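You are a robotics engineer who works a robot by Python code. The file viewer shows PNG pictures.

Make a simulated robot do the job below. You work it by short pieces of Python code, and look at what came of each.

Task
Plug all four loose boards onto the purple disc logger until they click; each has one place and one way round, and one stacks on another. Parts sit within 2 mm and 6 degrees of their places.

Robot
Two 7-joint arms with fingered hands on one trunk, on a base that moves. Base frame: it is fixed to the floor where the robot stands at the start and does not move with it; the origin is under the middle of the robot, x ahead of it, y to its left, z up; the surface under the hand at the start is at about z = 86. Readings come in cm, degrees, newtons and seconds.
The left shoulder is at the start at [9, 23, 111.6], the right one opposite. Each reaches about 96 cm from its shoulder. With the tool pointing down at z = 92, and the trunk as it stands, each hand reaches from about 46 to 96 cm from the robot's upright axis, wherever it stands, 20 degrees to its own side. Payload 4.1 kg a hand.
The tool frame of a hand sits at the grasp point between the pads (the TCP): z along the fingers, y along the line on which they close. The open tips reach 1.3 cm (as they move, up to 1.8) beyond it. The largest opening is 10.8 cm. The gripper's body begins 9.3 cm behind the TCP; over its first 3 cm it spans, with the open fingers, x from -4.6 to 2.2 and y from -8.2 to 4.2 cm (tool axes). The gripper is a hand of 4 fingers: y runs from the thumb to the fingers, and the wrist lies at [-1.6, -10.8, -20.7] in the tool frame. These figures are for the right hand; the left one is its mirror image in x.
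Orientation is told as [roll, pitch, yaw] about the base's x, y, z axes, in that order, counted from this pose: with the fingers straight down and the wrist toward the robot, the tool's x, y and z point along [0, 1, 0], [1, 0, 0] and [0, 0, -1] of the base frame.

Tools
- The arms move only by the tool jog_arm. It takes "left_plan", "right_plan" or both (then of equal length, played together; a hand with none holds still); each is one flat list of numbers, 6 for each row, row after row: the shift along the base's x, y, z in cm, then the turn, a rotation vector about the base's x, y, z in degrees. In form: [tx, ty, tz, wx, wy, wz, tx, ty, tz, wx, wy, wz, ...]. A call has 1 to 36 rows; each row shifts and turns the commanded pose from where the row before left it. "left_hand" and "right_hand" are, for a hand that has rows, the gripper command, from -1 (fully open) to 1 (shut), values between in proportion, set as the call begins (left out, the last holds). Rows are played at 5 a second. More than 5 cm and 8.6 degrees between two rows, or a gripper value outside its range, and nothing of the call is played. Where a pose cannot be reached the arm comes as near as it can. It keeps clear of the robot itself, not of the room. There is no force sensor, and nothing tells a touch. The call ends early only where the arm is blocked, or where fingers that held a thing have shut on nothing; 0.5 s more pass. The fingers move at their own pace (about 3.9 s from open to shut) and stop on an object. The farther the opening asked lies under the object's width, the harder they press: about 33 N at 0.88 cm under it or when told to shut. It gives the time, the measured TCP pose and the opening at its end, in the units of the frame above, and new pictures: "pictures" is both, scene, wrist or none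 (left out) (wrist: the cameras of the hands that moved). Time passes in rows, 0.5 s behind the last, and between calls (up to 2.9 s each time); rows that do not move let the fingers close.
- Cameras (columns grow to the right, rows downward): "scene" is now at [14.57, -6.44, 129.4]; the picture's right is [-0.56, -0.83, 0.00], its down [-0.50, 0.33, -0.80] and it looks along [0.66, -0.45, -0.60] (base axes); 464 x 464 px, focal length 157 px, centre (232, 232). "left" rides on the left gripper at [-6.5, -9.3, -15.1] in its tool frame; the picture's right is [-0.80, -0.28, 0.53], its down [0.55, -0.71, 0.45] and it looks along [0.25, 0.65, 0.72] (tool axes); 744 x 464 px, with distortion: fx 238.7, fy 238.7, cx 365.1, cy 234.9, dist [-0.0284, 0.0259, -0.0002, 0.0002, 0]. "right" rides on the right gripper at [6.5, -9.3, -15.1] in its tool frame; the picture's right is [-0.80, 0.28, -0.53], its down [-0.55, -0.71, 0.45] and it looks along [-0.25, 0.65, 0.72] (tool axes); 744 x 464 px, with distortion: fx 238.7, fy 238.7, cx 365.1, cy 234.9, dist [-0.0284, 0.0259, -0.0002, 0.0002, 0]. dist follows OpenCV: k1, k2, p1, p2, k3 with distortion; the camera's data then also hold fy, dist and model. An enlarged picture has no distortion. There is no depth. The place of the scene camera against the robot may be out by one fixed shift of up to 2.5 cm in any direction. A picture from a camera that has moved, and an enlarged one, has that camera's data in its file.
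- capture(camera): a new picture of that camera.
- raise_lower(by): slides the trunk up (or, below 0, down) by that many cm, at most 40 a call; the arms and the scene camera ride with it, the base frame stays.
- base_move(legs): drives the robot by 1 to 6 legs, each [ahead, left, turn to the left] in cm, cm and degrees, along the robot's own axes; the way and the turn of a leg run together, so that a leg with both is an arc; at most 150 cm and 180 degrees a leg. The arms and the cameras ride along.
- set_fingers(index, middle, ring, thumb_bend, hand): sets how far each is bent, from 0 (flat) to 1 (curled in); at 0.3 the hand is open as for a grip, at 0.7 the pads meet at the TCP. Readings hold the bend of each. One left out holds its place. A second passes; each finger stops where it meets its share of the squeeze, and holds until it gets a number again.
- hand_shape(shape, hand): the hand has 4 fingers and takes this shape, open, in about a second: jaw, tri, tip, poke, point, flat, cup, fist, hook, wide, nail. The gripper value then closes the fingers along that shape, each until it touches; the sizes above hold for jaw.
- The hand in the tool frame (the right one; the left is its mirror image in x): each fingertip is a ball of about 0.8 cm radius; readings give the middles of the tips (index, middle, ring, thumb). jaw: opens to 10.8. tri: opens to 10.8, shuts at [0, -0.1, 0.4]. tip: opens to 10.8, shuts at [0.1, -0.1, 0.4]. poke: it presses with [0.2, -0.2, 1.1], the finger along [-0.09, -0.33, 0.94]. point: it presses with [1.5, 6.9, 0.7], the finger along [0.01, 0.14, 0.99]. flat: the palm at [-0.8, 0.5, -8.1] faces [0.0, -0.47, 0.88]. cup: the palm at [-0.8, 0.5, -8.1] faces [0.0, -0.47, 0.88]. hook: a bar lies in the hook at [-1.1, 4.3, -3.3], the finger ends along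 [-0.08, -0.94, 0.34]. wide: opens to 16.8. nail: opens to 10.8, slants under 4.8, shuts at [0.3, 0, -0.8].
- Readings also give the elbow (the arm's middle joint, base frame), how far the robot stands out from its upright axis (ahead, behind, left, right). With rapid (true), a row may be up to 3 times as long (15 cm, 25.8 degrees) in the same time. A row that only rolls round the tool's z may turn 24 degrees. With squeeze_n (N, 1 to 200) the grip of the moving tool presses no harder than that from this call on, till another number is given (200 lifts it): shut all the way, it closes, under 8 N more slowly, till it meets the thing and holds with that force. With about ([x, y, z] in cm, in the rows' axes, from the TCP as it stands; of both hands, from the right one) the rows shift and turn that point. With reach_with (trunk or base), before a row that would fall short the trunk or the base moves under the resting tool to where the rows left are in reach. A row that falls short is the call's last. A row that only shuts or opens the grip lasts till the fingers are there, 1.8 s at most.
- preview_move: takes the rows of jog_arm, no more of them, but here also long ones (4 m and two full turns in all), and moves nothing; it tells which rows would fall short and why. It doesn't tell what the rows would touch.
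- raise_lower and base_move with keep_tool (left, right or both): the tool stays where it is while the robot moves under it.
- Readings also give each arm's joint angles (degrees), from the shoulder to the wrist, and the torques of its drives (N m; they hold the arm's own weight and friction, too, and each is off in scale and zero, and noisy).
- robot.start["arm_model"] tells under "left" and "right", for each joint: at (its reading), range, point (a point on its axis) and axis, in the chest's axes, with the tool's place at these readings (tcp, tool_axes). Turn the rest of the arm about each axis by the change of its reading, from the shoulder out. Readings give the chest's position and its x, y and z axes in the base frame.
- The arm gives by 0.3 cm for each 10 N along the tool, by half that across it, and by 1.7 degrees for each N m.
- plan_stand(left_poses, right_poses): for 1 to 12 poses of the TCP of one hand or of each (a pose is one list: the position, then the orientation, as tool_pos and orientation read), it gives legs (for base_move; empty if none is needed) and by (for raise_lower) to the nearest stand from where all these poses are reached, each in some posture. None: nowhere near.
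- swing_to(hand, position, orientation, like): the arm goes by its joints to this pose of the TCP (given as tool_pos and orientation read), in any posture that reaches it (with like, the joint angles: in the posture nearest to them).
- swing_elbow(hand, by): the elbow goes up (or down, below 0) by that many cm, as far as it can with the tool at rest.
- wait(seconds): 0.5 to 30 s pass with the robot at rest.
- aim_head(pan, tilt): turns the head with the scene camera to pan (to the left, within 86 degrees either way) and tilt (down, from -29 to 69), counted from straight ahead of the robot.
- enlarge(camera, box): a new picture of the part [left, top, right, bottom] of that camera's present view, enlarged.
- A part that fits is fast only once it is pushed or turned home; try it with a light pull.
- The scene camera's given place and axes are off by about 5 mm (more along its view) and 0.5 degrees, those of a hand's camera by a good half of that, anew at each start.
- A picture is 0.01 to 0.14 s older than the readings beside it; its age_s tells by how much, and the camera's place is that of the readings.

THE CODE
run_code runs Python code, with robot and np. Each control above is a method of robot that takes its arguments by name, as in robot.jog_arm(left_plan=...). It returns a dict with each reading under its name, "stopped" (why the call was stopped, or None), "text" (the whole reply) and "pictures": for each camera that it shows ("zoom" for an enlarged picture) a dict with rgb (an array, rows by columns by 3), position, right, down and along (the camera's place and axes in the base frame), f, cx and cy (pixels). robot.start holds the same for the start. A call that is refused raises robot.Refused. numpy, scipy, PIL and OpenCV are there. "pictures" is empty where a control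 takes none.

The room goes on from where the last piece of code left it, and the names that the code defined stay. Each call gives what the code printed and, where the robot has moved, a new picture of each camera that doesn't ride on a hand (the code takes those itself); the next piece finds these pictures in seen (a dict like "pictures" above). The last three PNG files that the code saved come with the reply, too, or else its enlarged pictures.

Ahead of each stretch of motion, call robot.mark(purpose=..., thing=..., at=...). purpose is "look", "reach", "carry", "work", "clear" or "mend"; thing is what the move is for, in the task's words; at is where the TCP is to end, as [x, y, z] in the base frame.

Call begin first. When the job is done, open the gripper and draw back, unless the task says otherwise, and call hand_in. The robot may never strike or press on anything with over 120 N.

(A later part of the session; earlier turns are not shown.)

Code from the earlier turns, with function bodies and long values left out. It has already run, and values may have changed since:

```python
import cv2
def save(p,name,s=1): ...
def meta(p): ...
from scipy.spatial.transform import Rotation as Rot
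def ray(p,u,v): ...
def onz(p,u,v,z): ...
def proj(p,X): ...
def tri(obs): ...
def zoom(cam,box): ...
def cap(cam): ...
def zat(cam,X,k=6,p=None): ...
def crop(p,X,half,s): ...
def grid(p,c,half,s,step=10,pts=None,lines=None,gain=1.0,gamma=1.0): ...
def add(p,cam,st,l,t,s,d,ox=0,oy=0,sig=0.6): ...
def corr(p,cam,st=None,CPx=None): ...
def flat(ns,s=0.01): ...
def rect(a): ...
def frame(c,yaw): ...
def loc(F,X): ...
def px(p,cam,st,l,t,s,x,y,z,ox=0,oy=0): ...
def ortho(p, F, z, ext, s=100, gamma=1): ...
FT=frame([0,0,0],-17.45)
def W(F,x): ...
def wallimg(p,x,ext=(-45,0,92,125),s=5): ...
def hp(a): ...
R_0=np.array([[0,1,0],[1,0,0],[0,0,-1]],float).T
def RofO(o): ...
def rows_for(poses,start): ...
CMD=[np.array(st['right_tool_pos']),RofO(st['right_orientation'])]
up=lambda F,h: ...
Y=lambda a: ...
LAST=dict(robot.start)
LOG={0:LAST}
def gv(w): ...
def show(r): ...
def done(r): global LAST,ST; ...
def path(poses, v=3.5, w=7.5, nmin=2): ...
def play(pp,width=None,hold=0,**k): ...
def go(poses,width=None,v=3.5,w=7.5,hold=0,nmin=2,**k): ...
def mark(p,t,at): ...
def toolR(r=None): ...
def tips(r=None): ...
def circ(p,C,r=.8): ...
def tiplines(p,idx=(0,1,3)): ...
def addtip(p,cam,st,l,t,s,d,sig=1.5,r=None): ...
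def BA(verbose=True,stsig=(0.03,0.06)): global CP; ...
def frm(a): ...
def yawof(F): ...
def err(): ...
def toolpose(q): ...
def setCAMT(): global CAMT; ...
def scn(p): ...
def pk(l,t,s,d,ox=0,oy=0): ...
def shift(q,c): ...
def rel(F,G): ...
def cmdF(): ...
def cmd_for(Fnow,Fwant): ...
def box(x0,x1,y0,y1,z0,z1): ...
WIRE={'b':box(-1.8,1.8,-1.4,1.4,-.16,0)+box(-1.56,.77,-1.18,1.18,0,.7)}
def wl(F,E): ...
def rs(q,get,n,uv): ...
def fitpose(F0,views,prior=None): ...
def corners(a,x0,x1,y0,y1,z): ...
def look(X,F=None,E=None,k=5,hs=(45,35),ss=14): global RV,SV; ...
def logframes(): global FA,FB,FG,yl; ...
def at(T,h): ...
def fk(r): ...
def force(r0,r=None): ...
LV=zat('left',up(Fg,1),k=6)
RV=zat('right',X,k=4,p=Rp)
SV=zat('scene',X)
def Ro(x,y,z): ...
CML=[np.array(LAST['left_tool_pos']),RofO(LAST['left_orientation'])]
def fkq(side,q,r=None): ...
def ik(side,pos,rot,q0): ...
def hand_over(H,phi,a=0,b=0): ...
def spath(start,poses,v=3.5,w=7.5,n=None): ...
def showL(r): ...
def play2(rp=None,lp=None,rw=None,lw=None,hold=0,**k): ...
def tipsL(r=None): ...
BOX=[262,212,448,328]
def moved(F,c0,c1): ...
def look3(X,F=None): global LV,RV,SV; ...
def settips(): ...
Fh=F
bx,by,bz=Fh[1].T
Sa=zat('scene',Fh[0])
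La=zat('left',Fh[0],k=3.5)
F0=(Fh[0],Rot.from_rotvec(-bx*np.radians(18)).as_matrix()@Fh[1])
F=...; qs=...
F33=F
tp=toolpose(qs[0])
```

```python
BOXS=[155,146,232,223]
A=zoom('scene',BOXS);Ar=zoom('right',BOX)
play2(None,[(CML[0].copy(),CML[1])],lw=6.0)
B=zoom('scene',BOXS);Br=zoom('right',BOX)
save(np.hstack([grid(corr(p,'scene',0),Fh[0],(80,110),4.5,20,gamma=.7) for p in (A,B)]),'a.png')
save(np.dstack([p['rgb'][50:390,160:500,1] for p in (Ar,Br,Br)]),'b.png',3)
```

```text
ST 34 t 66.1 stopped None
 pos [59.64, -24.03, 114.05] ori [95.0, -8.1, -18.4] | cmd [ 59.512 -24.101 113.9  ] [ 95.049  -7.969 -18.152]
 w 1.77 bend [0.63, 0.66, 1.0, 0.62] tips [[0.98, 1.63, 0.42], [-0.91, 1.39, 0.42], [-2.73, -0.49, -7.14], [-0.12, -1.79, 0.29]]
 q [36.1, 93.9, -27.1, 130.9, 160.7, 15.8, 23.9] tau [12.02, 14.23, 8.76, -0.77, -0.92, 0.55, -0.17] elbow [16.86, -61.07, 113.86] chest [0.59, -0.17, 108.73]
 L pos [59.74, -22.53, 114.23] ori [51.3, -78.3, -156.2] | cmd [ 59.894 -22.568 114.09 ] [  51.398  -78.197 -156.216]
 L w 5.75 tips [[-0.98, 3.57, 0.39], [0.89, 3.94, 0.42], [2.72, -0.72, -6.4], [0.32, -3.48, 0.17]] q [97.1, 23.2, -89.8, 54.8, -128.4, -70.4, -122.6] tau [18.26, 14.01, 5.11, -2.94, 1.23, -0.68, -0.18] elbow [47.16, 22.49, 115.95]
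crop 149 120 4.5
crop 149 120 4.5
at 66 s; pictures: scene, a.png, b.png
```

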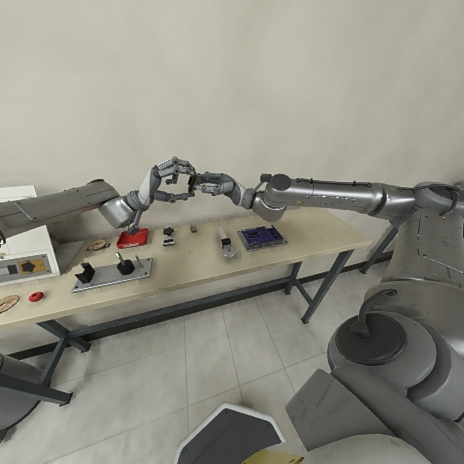

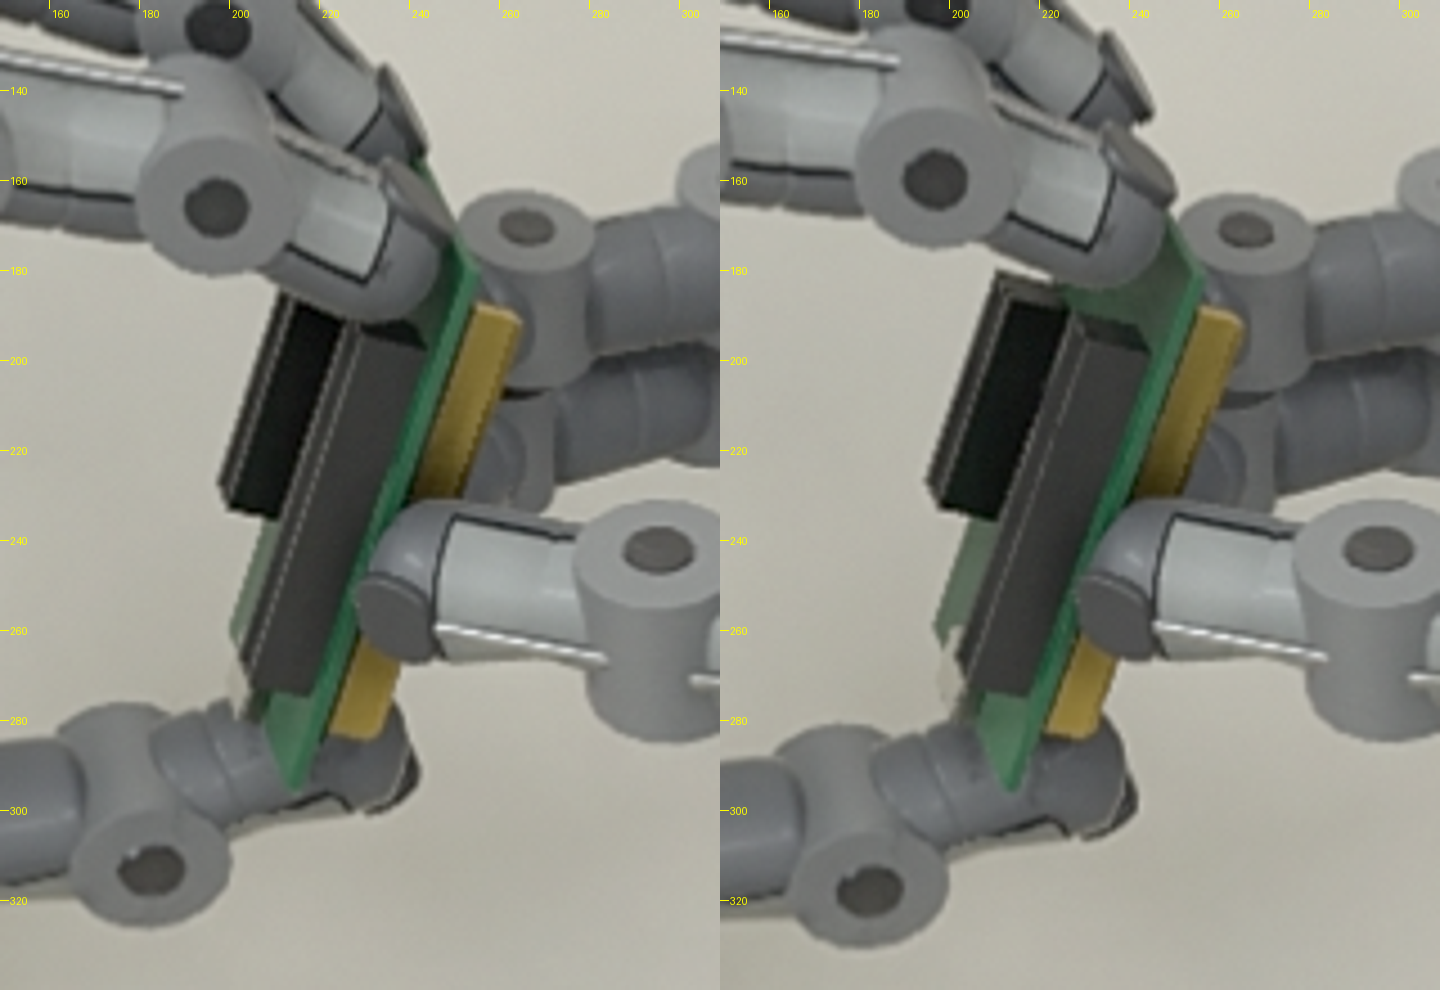

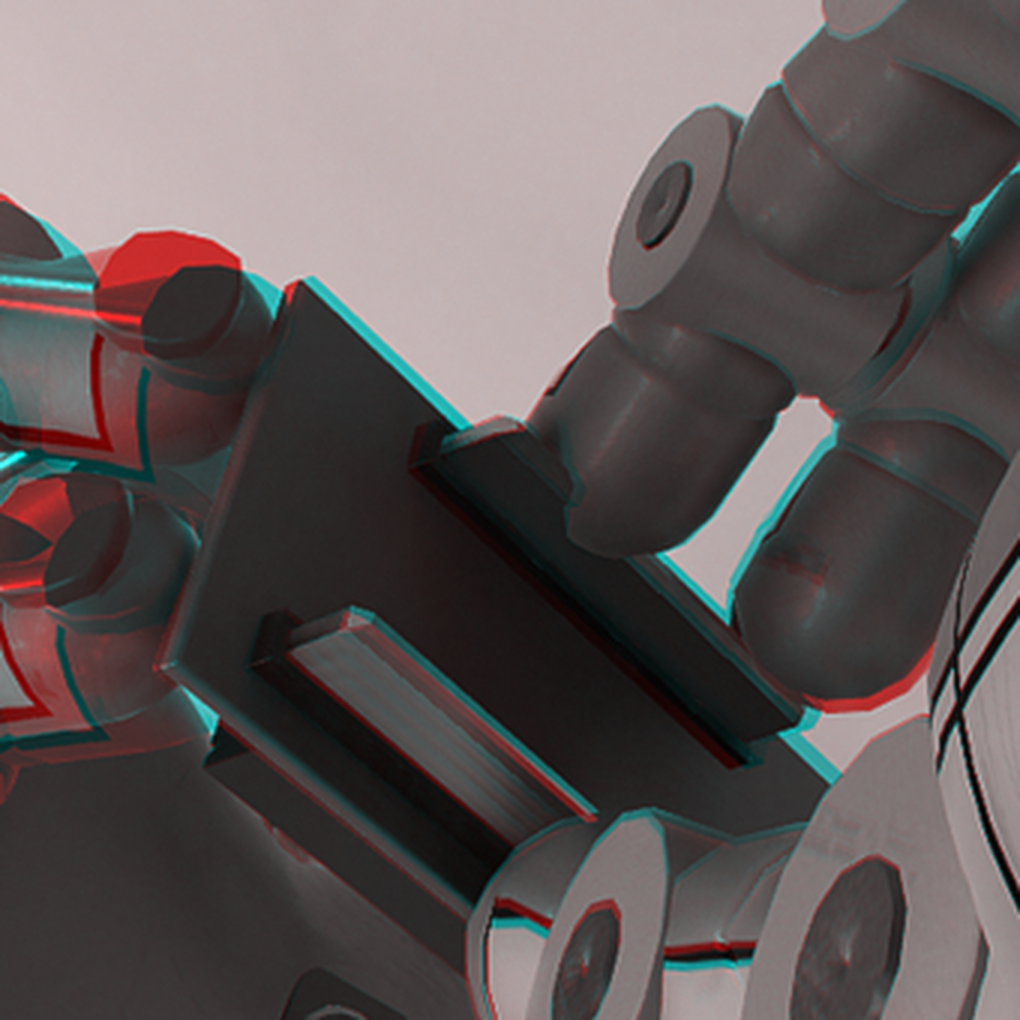

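```python
Cr=zoom('right',BOX)
def flow(a,b,pts):
    g=lambda p:cv2.cvtColor(p['rgb'],cv2.COLOR_RGB2GRAY).astype(np.float32)
    out=[]
    for x,y in pts:
        t=g(a)[y-9:y+10,x-9:x+10];s=g(b)[y-19:y+20,x-19:x+20]
        m=cv2.matchTemplate(cv2.resize(s,None,fx=4,fy=4,interpolation=cv2.INTER_CUBIC),cv2.resize(t,None,fx=4,fy=4,interpolation=cv2.INTER_CUBIC),cv2.TM_CCOEFF_NORMED)
        j,i=np.unravel_index(m.argmax(),m.shape);out.append((i/4-10,j/4-10))
    return np.array(out)
print(flow(Br,Cr,[(262,145),(278,254),(325,192),(425,290)]))
look3(F33[0],F33)
```

```text
[[0. 0.]
 [0. 0.]
 [0. 0.]
 [0. 0.]]
crop 0 0 2
crop 0 0 2
crop 79 134 4
at 66 s; pictures: a.png, b.png, c.png
```

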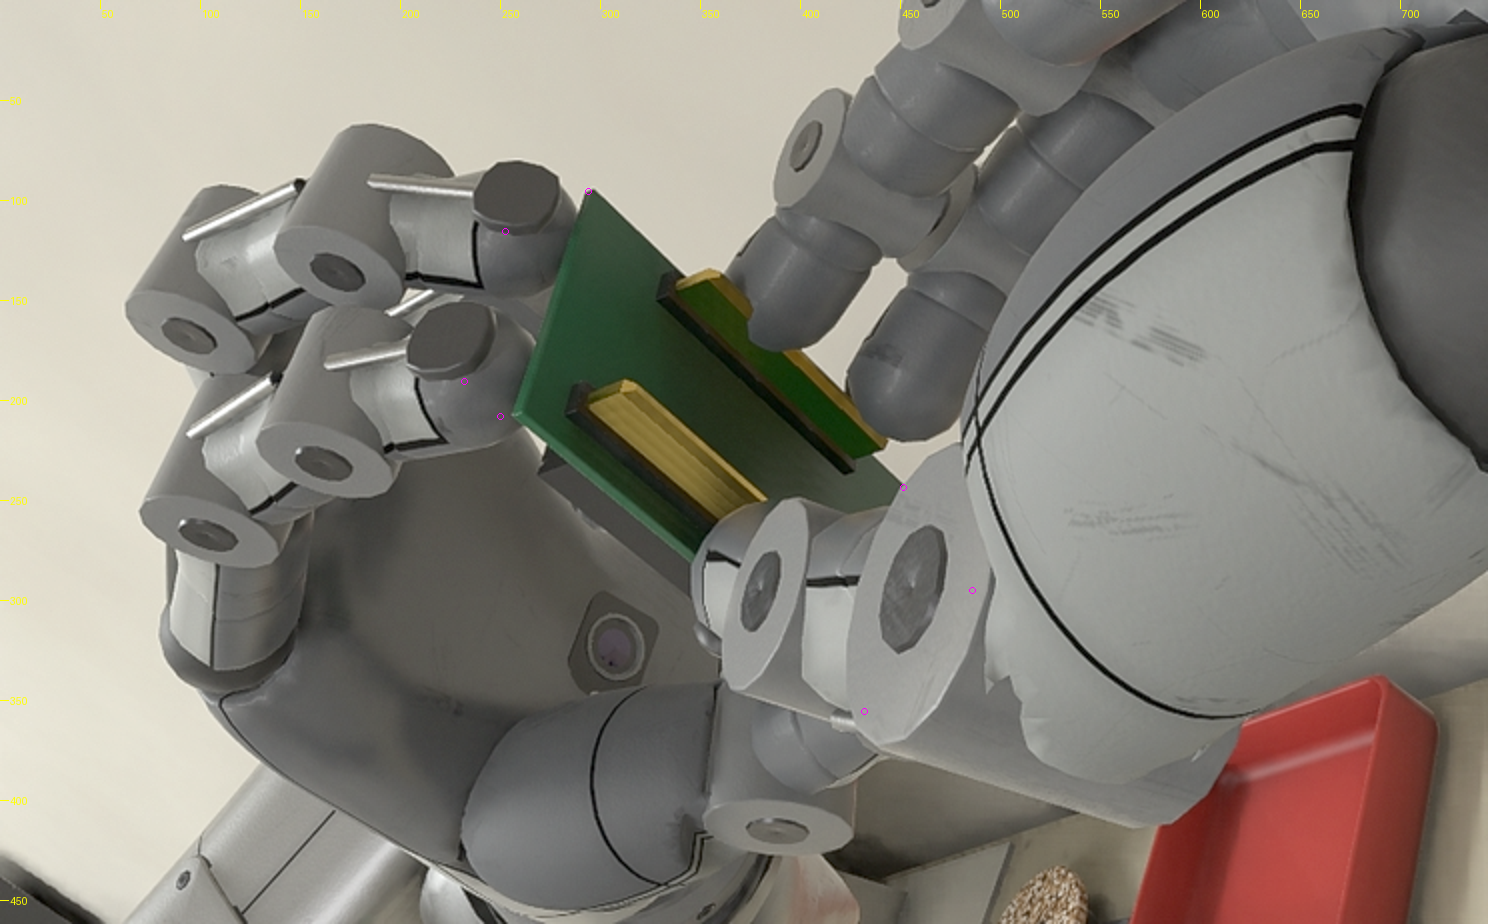

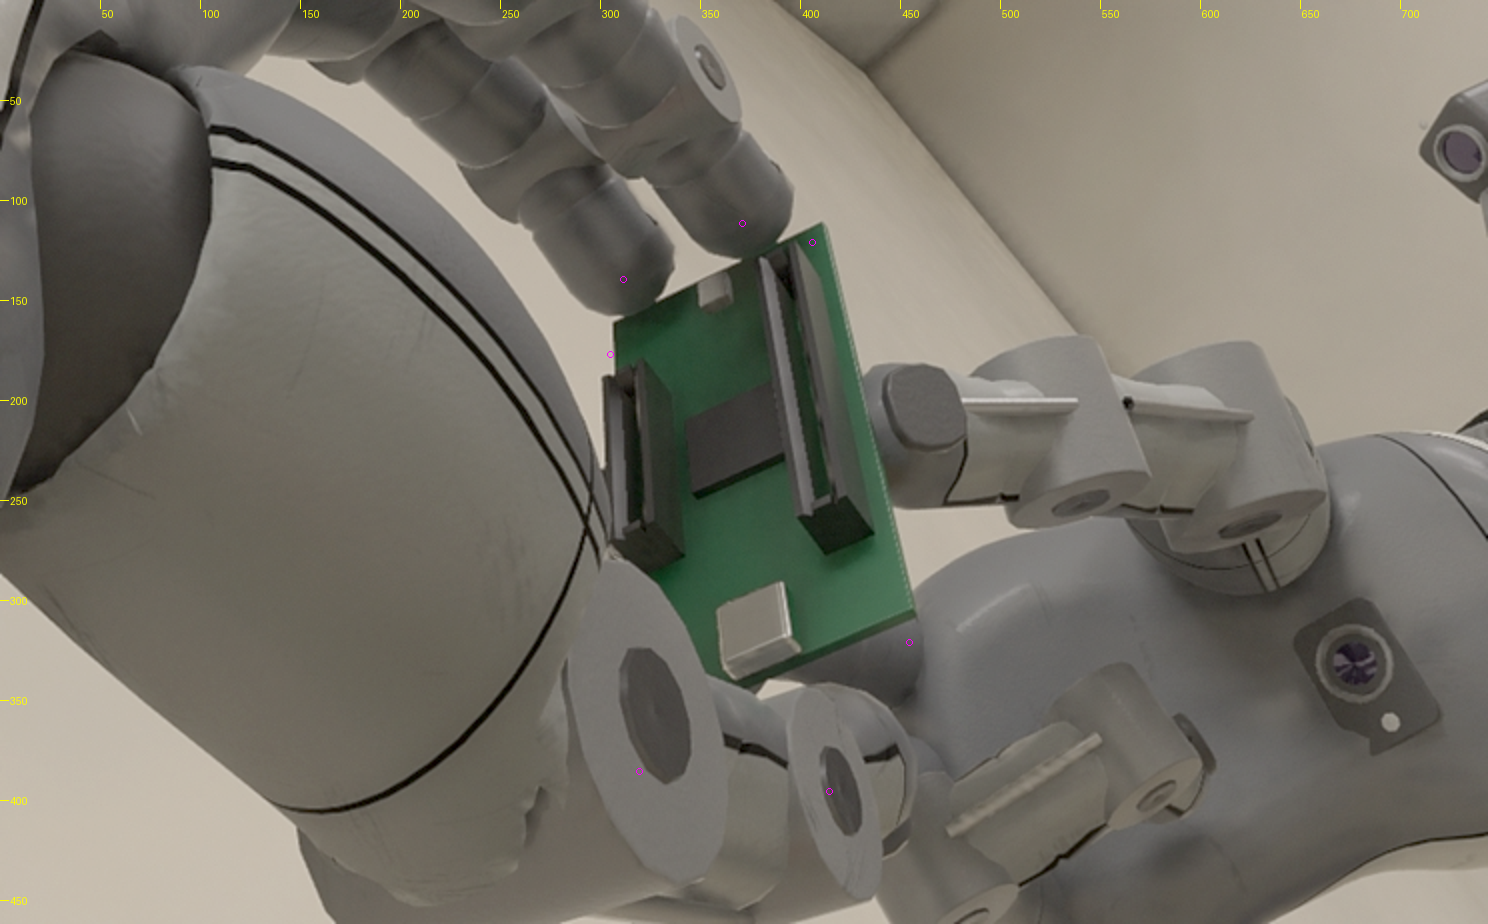

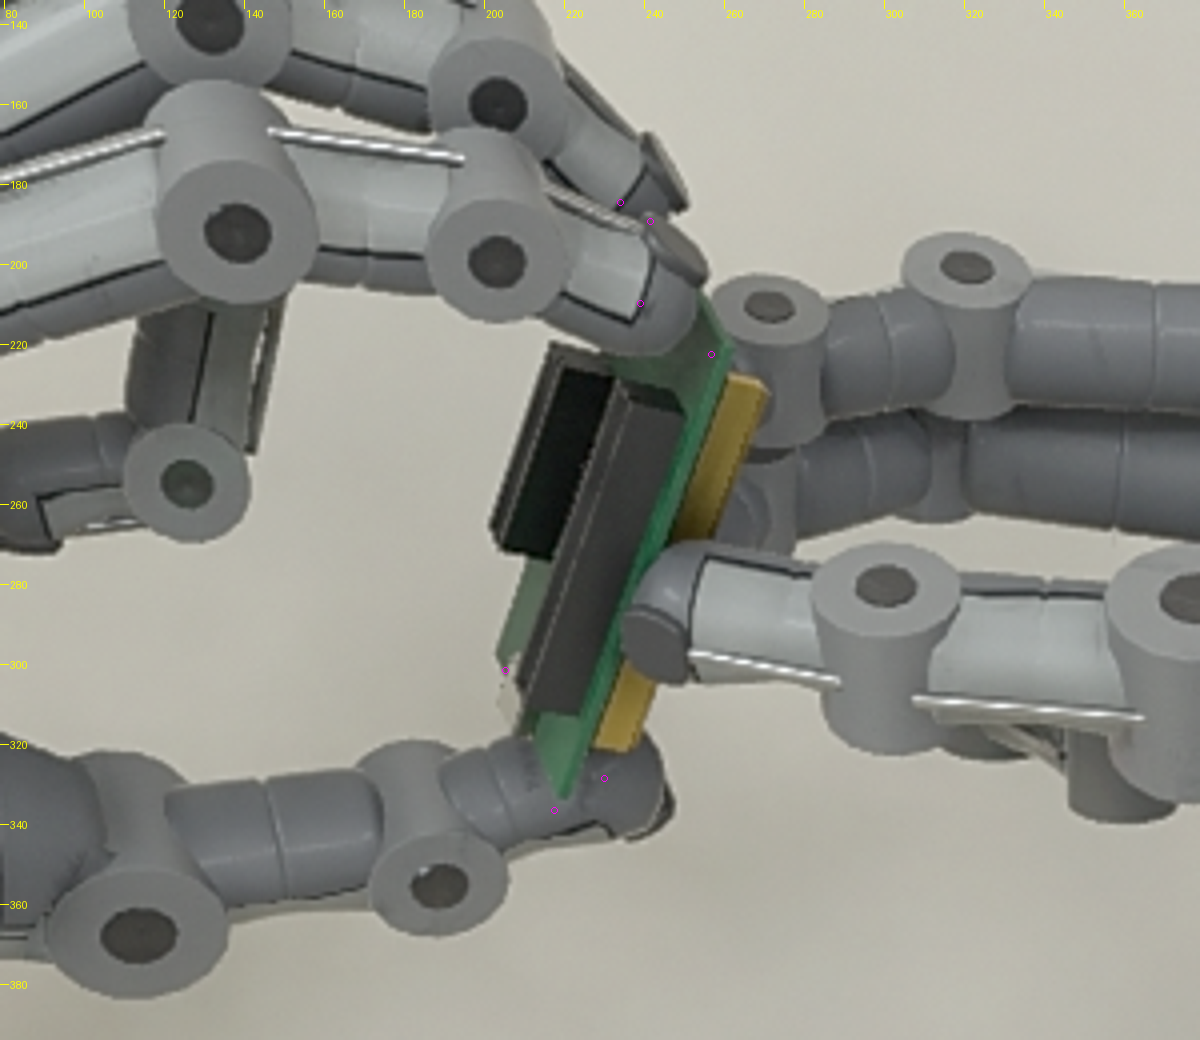

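```python
F,qs=fitpose(F33,[(corr(RV,'right'),pk(0,0,2,dict(guNL=(594,188),guFL=(519,412),gbSNL=(717,268),gbLNL=(629,379),gbSNR=(887,441))),{},1,(.08,.12)),
 (corr(LV,'left'),pk(0,0,2,dict(gNL=(613,323),gFL=(820,222),gFR=(910,609),gsSFL=(643,358),gsSNL=(601,378),gsLNL=(757,258),gsLNR=(798,516),gsLFR=(845,496))),{},1,(.3,.4)),
 (corr(SV,'scene',0),pk(79,134,4,dict(gFR=(556,796),guFR=(568,799),gNR=(495,655),gsSNR=(488,523),gsSNL=(551,339),gbLFR=(638,753),gbLFL=(770,386))),{},.7,(.2,.15))])
F34=F;print(rel(F33,F));TT=[]
for n,ob in dict(Li=[(0,470,376),(1,736,202),(2,640,298)],Lm=[(0,515,230),(1,619,259)],Lt=[(1,832,760),(2,604,781)]).items():
    X,e=tri([(qs[k],x/2,y/2) if k<2 else (qs[k],79+x/4,134+y/4) for k,x,y in ob]);print(n,loc(F,X),np.round(e,2));TT.append(X)
tp=toolpose(qs[0]);print('right tips\n',loc(F,W(tp,LAST['right_fingertips'])));print('left tips\n',loc(F,tipsL()))
TT=np.array(TT);off=(TT-tipsL()[[0,1,3]]);print(off@F[1])
```

```text
{'guNL': [0.6, 0.7], 'guFL': [0.8, -0.1], 'gbSNL': [-2.2, -0.8], 'gbLNL': [-1.0, -0.0], 'gbSNR': [1.3, 0.2]} {}
{'gNL': [0.2, 0.4], 'gFL': [1.2, -0.1], 'gFR': [1.1, 0.0], 'gsSFL': [-0.3, -0.2], 'gsSNL': [0.6, -0.5], 'gsLNL': [-2.2, 1.1], 'gsLNR': [-1.2, 0.3], 'gsLFR': [0.1, -0.8]} {}
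{'gFR': [0.4, 0.2], 'guFR': [0.4, -0.0], 'gNR': [0.1, -0.5], 'gsSNR': [-0.3, 0.7], 'gsSNL': [0.0, -0.5], 'gbLFR': [-1.3, -0.2], 'gbLFL': [0.4, 0.5]} {}
sd [0.11  0.103 0.083 0.286 0.261 0.365] cams [-0.001  0.004  0.026 -0.022 -0.005 -0.004  0.123 -0.084 -0.1    0.394
  0.192  0.058 -0.046  0.011 -0.125  0.037  0.023  0.009]
(array([ 0.047,  0.047, -0.014]), array([-1.202,  3.072, -0.3  ]))
Li [0.805 3.182 0.862] [0.05 0.04 0.09]
Lm [-1.083  3.487  0.69 ] [0.02 0.02]
Lt [ 0.122 -3.684 -1.139] [0.07 0.07]
right tips
 [[-1.633  0.814 -1.011]
 [-1.239 -0.953 -1.605]
 [ 2.052  0.008 -8.834]
 [ 1.839 -0.106 -0.856]]
left tips
 [[ 0.871  3.235  0.879]
 [-1.001  3.55   0.701]
 [-3.357 -2.988  5.526]
 [ 0.016 -3.586 -1.168]]
[[-0.066 -0.052 -0.017]
 [-0.082 -0.063 -0.011]
 [ 0.106 -0.098  0.029]]
at 66 s; pictures: none, as the robot has not moved
```

```python
TL=(np.array(LAST['left_tool_pos'])+off.mean(0),RofO(LAST['left_orientation']).as_matrix()@R_0)
tl=loc(TL,TT);print(tl)
tl[:,1]=[3.85,3.85,-3.9];tl[2,0]=.36
src=W(TL,tl);dst=W(F34,[[-tl[0,0]+.12,3.87,-.06],[-tl[1,0]+.12,3.87,-.06],[-.36+.12,-3.88,-.04]])
D,_=Rot.align_vectors(dst-dst.mean(0),src-src.mean(0));print(np.degrees(D.as_rotvec())@F34[1])
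newT=dst.mean(0)+D.apply(TL[0]-src.mean(0));print((newT-TL[0])@F34[1])
lp=[(CML[0]+f*(newT-TL[0]),Rot.from_rotvec(g*D.as_rotvec())*CML[1]) for f,g in [(.2,.02),(.5,.2),(.8,.62),(1,1)]]
rp=[(CMD[0].copy(),CMD[1])]*4
t=robot.preview_move(left_plan=rows_for(lp,CML))['text'];print(t[:150])
print('wrist',loc(FT,lp[-1][0]+lp[-1][1].as_matrix()@R_0@[1.6,-11.7,-20.7]))
if t.startswith('every'):
    play2(rp,lp,lw=7.0,squeeze_n=6)
    Dr=zoom('right',BOX);print(flow(Cr,Dr,[(262,145),(278,254),(325,192),(425,290)]))
    look3(F34[0],F34)
```

```text
[[-0.927  3.586  0.405]
 [ 0.959  3.948  0.425]
 [ 0.198 -3.505  0.15 ]]
[-15.538   8.276  -2.428]
[0.052 0.392 0.169]
every row is in reach
left fingertips at the last pose, as now bent (base frame): [[57.7, -23.9, 117.5], [59.3, -24.3, 118.3], [62.6, -16.6, 116.9], [
wrist [ 62.247  20.025 111.68 ]
ST 35 t 67.4 stopped None
 pos [59.63, -24.03, 114.05] ori [95.0, -8.1, -18.4] | cmd [ 59.512 -24.101 113.9  ] [ 95.049  -7.969 -18.152]
 w 1.53 bend [0.63, 0.65, 1.0, 0.63] tips [[0.98, 1.63, 0.42], [-0.91, 1.39, 0.42], [-2.73, -0.49, -7.14], [-0.07, -1.93, 0.32]]
 q [36.1, 93.8, -27.1, 130.8, 160.7, 15.7, 23.9] tau [12.1, 14.46, 8.78, -1.2, -0.82, 0.62, -0.22] elbow [16.86, -61.07, 113.86] chest [0.56, -0.15, 108.73]
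 L pos [59.58, -22.62, 114.47] ori [34.0, -64.7, -129.3] | cmd [ 59.744 -22.545 114.493] [  34.235  -64.521 -129.659]
 L w 6.93 tips [[-0.91, 4.24, 0.4], [0.85, 4.32, 0.41], [2.71, -0.85, -5.96], [0.48, -4.31, 0.36]] q [105.3, 31.2, -94.6, 68.3, -129.0, -53.4, -128.7] tau [17.85, 14.31, 4.8, -4.66, 0.95, -1.08, -0.21] elbow [45.85, 26.0, 122.51]
[[ 0.75 10.  ]
 [-5.25  5.5 ]
 [-4.5   3.25]
 [ 0.25 -0.5 ]]
crop 0 0 2
crop 0 0 2
crop 80 134 4
at 67 s; pictures: scene, a.png, b.png, c.png
```

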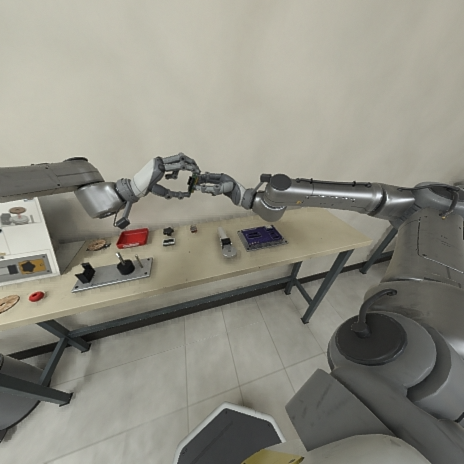

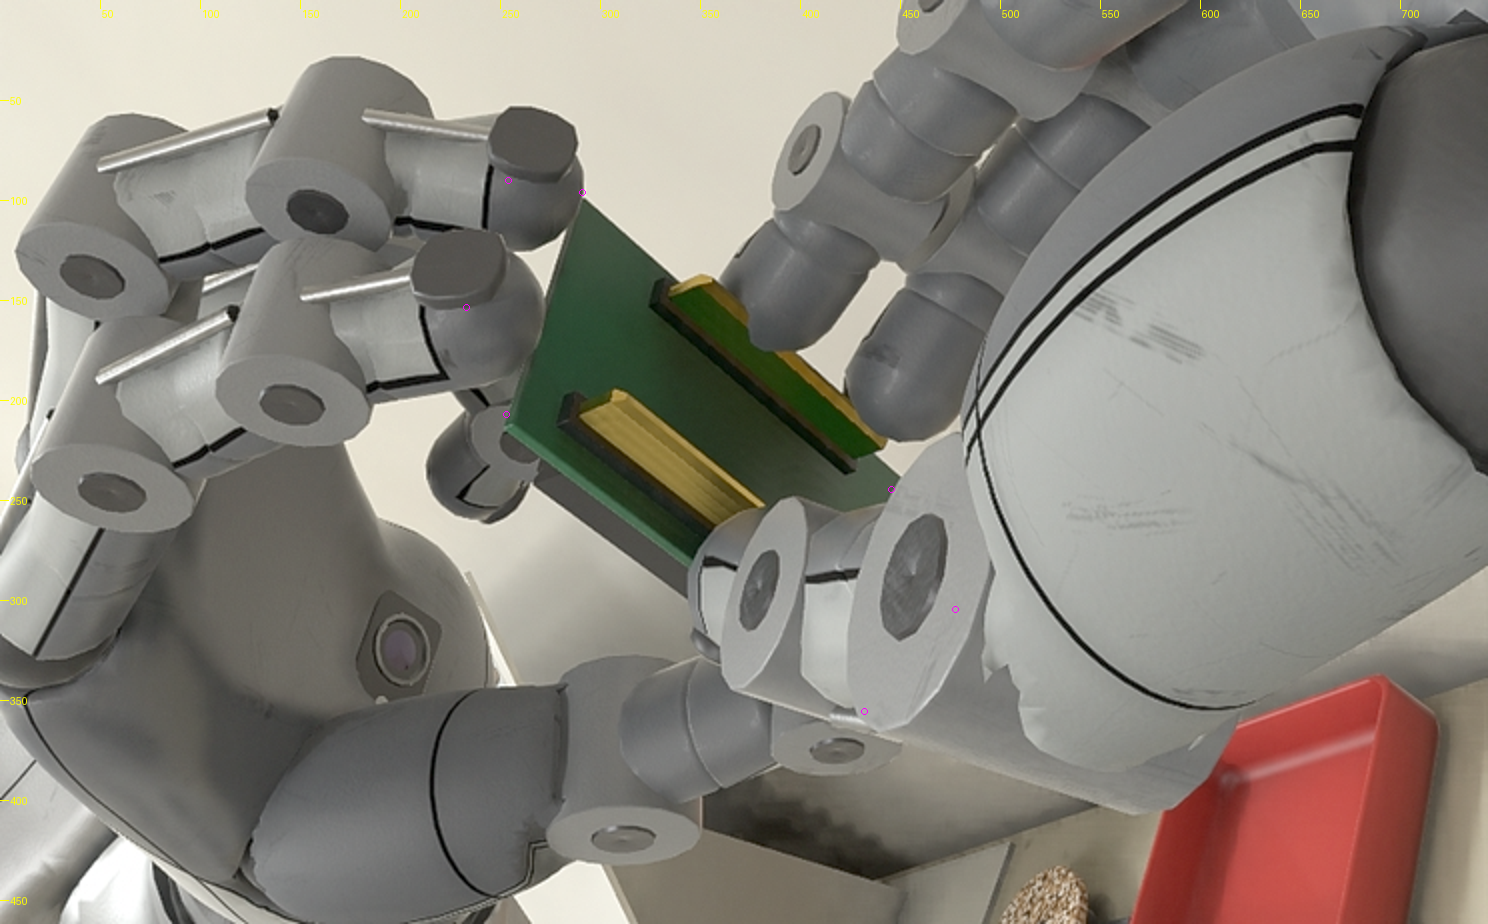

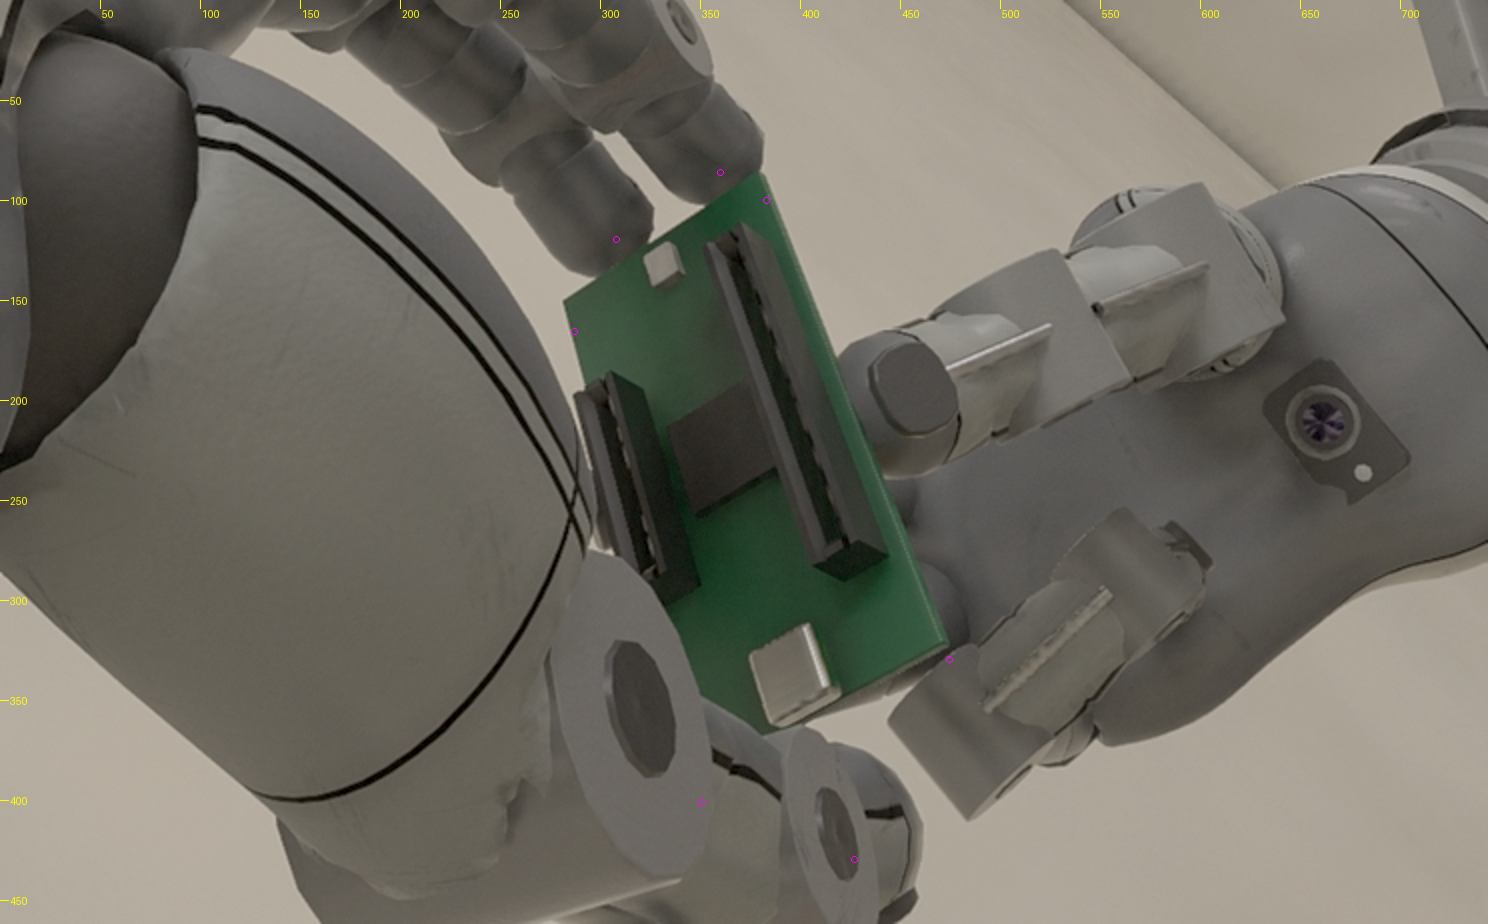

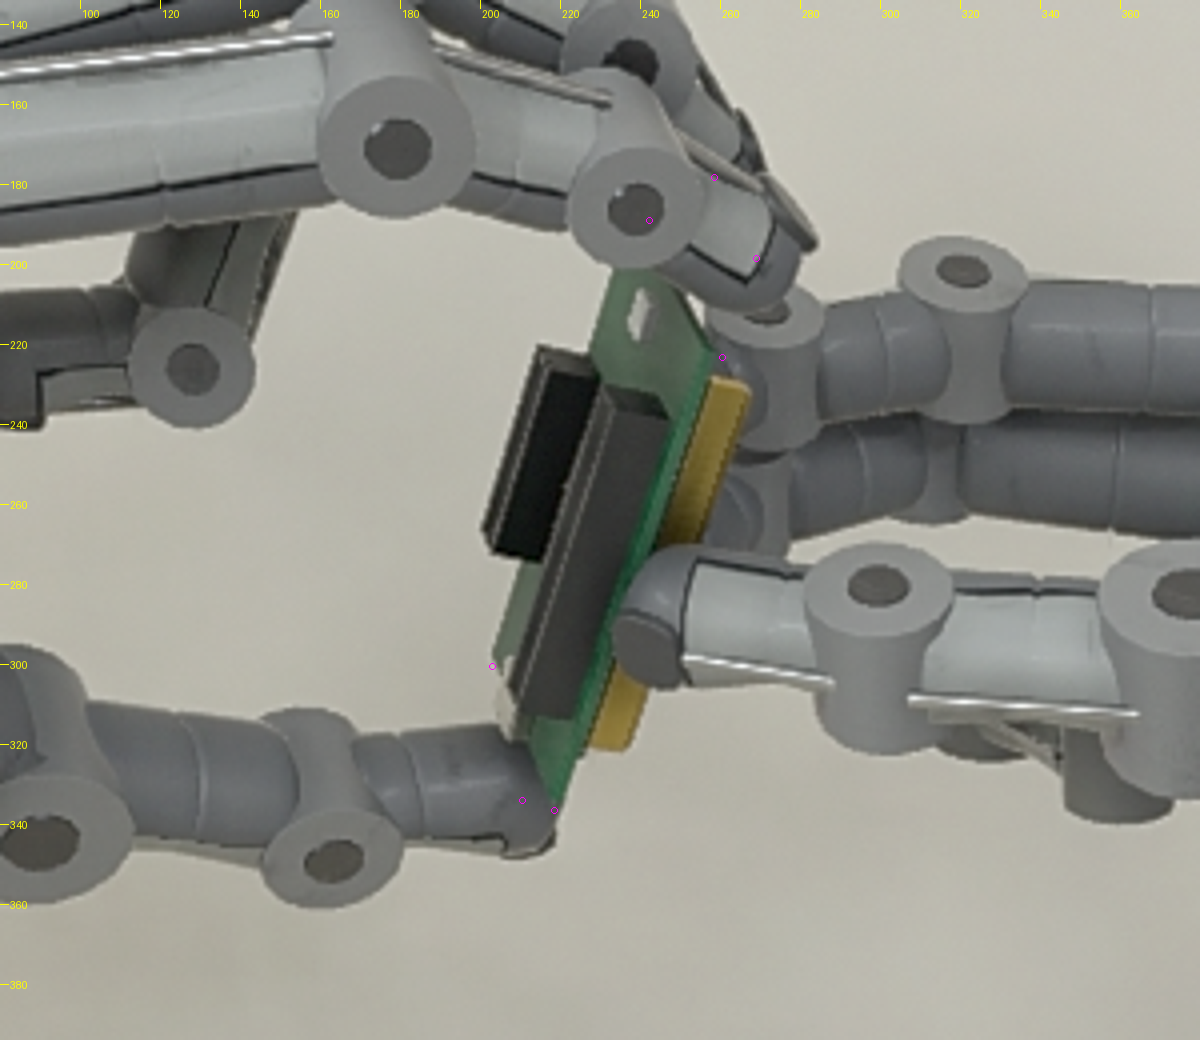

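```python
Er=zoom('right',BOX);print(flow(Dr,Er,[(273,259),(320,195),(425,290)]))
F,qs=fitpose(F34,[(corr(RV,'right'),pk(0,0,2,dict(guNL=(584,197),guFL=(510,423),gbSNL=(709,275),gbLNL=(618,390),gbSNR=(887,441))),{},1,(.08,.12)),
 (corr(LV,'left'),pk(0,0,2,dict(gNL=(562,301),gFL=(759,172),gFR=(944,642),gsSFL=(611,370),gsSNL=(573,395),gsLNL=(704,245),gsLNR=(813,562),gsLFL=(742,221))),{},1,(.3,.4)),
 (corr(SV,'scene',0),pk(80,134,4,dict(guFR=(562,803),gNR=(492,657),gsSNR=(480,528),gsSNL=(538,343),gbLFR=(629,752),gbLFL=(753,387))),{},.7,(.2,.15))])
F35=F;print(rel(F34,F));TT=[]
for n,ob in dict(Li=[(0,471,318),(1,708,152),(2,744,256)],Lm=[(0,515,184),(1,597,221)],Lt=[(1,843,818),(2,493,787)]).items():
    X,e=tri([(qs[k],x/2,y/2) if k<2 else (qs[k],80+x/4,134+y/4) for k,x,y in ob]);print(n,loc(F,X),np.round(e,2));TT.append(X)
tp=toolpose(qs[0]);print('right tips\n',loc(F,W(tp,LAST['right_fingertips'])));print('left tips\n',loc(F,tipsL()))
TT=np.array(TT)
cl=lambda q:sum([circ(q,TT[i],(.71,.71,.78)[i]) for i in range(3)],[])+wl(F,box(-1.6,1.6,-3.2,3.2,-.16,0))
save(np.hstack([grid(qs[2],(255,205),(40,40),9,10,gamma=.7,lines=cl(qs[2])),grid(qs[2],(210,325),(40,40),9,10,gamma=.7,lines=cl(qs[2]))]),'a.png')
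save(np.hstack([grid(qs[1],(380,260),(120,200),2.5,50,gamma=.6,lines=cl(qs[1])),grid(qs[0],(280,200),(120,200),2.5,50,gamma=.6,lines=cl(qs[0]))]),'b.png')
```

```text
[[0. 0.]
 [0. 0.]
 [0. 0.]]
{'guNL': [0.6, 0.8], 'guFL': [0.6, 0.4], 'gbSNL': [-2.4, -1.1], 'gbLNL': [-0.5, -0.8], 'gbSNR': [0.8, 0.6]} {}
{'gNL': [1.1, 0.6], 'gFL': [0.7, -0.3], 'gFR': [0.6, -0.9], 'gsSFL': [-0.2, -0.3], 'gsSNL': [0.1, -0.7], 'gsLNL': [-1.2, 0.6], 'gsLNR': [-0.2, 1.2], 'gsLFL': [-0.9, -0.1]} {}
{'guFR': [0.6, -0.2], 'gNR': [-0.2, -0.6], 'gsSNR': [-0.4, 0.3], 'gsSNL': [-0.2, -0.6], 'gbLFR': [-0.5, 0.4], 'gbLFL': [0.5, 0.8]} {}
sd [0.11  0.102 0.084 0.309 0.27  0.393] cams [ 0.001  0.008  0.029 -0.012 -0.008  0.012  0.178 -0.161 -0.133  0.206
  0.375 -0.119 -0.085  0.019 -0.126  0.051  0.009  0.012]
(array([ 0.022, -0.055,  0.082]), array([ 1.612, -0.092, -0.609]))
Li [ 0.964  4.147 -0.292] [0.01 0.06 0.07]
Lm [-0.916  4.226 -0.24 ] [0.03 0.03]
Lt [-0.089 -4.258  0.041] [0.03 0.03]
right tips
 [[-1.66   0.812 -1.107]
 [-1.248 -0.967 -1.652]
 [ 2.017 -0.176 -8.912]
 [ 1.95  -0.023 -0.864]]
left tips
 [[ 0.995  4.288 -0.416]
 [-0.766  4.346 -0.399]
 [-2.462 -0.872  5.977]
 [-0.285 -4.279 -0.39 ]]
crop 215 165 9
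crop 170 285 9
crop 260 60 2.5
crop 160 0 2.5
at 67 s; pictures: a.png, b.png
```

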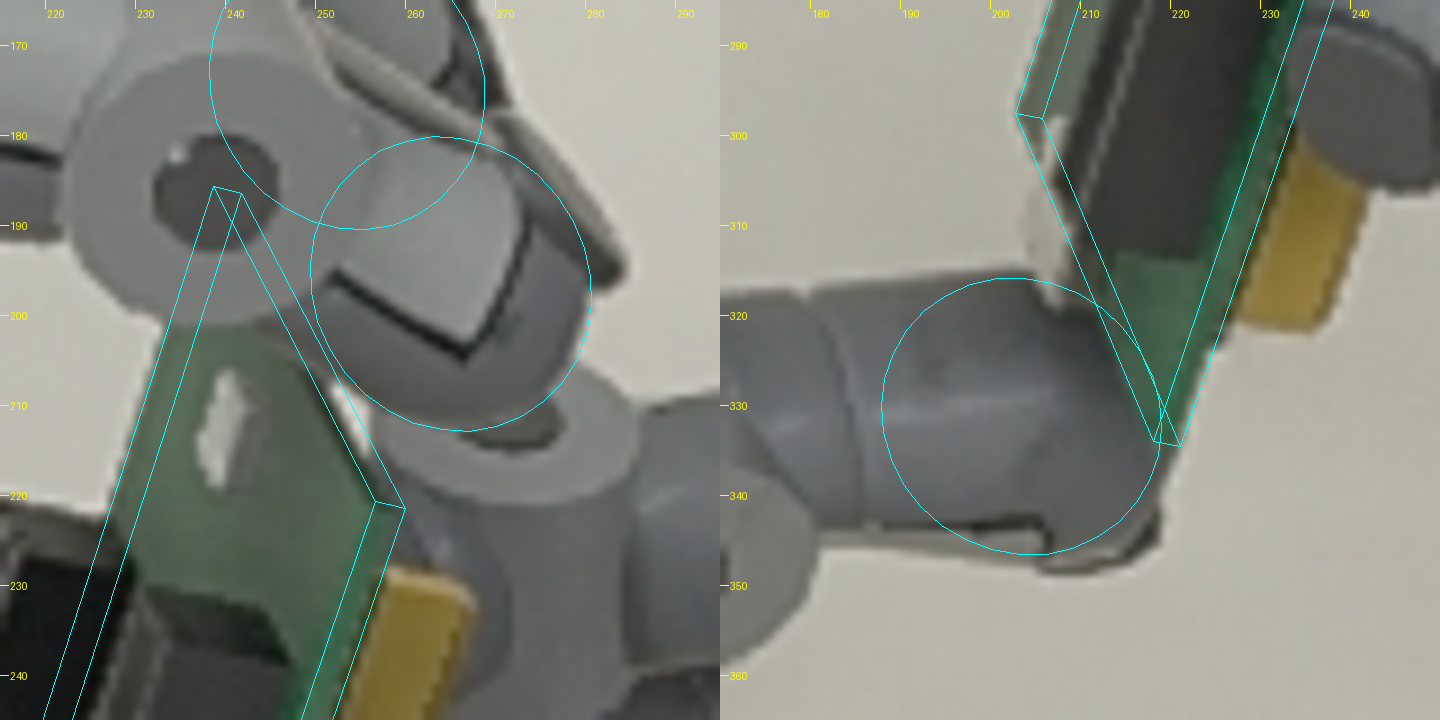

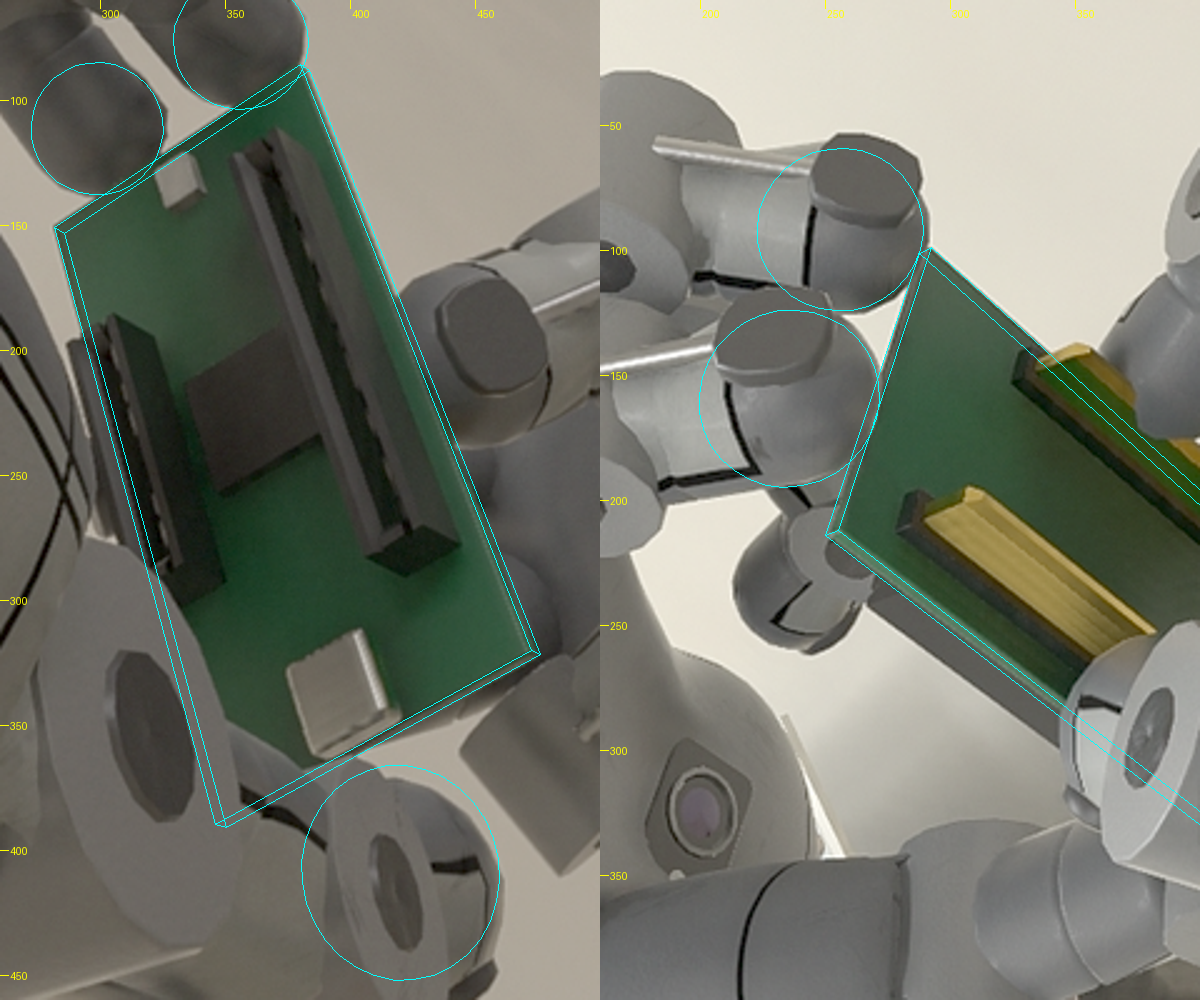

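```python
bx,by,bz=F35[1].T
play2(None,[(CML[0]+.095*bz+.03*by,Rot.from_rotvec(bx*np.radians(1.8))*CML[1])])
Fr_=zoom('right',BOX);print(flow(Er,Fr_,[(273,259),(320,195),(425,290)]))
LV=zoom('left',[0,0,1,1]) if False else LV
RV0,LV0,SV0=RV,LV,SV
look3(F34[0],F34)
def same(qold,pnew):
    q=dict(pnew)
    for k in ['position','right','down','along']: q[k]=qold[k]
    return q
TT2=W(F35,[[.96,4.18,-.08],[-.92,4.26,-.08],[-.25,-4.23,-.08]])
cl=lambda q:sum([circ(q,TT2[i],(.71,.71,.78)[i]) for i in range(3)],[])+wl(F35,box(-1.6,1.6,-3.2,3.2,-.16,0))
q2=same(qs[2],SV);q0=same(qs[0],RV)
save(np.hstack([grid(q2,(255,205),(40,40),9,10,gamma=.7,lines=cl(q2)),grid(q2,(210,325),(40,40),9,10,gamma=.7,lines=cl(q2))]),'a.png')
save(grid(q0,(320,160),(150,110),4,50,gamma=.6,lines=cl(q0)),'c.png')
```

```text
ST 36 t 68.1 stopped None
 pos [59.68, -23.93, 114.04] ori [95.0, -8.1, -18.4] | cmd [ 59.512 -24.101 113.9  ] [ 95.049  -7.969 -18.152]
 w 1.53 bend [0.63, 0.65, 1.0, 0.63] tips [[0.95, 1.52, 0.46], [-0.93, 1.52, 0.43], [-2.65, -0.49, -7.0], [-0.07, -1.93, 0.32]]
 q [36.1, 93.9, -27.1, 130.8, 160.7, 15.8, 23.9] tau [11.2, 14.98, 9.07, -0.54, -1.01, 0.64, -0.16] elbow [16.86, -61.07, 113.86] chest [0.6, -0.14, 108.73]
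 L pos [59.47, -22.44, 114.59] ori [36.2, -65.8, -131.5] | cmd [ 59.741 -22.467 114.554] [  36.435  -66.004 -132.099]
 L w 6.93 tips [[-0.91, 4.24, 0.4], [0.85, 4.32, 0.41], [2.71, -0.85, -5.96], [0.48, -4.31, 0.36]] q [104.3, 31.1, -93.8, 68.1, -128.7, -54.3, -129.5] tau [17.07, 12.94, 6.07, -3.63, 1.13, -0.96, -0.23] elbow [45.74, 26.38, 121.81]
[[-4.25  5.75]
 [-2.25  2.5 ]
 [ 3.25 -2.  ]]
crop 0 0 2
crop 0 0 2
crop 80 134 4
crop 215 165 9
crop 170 285 9
crop 170 50 4
at 68 s; pictures: scene, b.png, a.png, c.png
```

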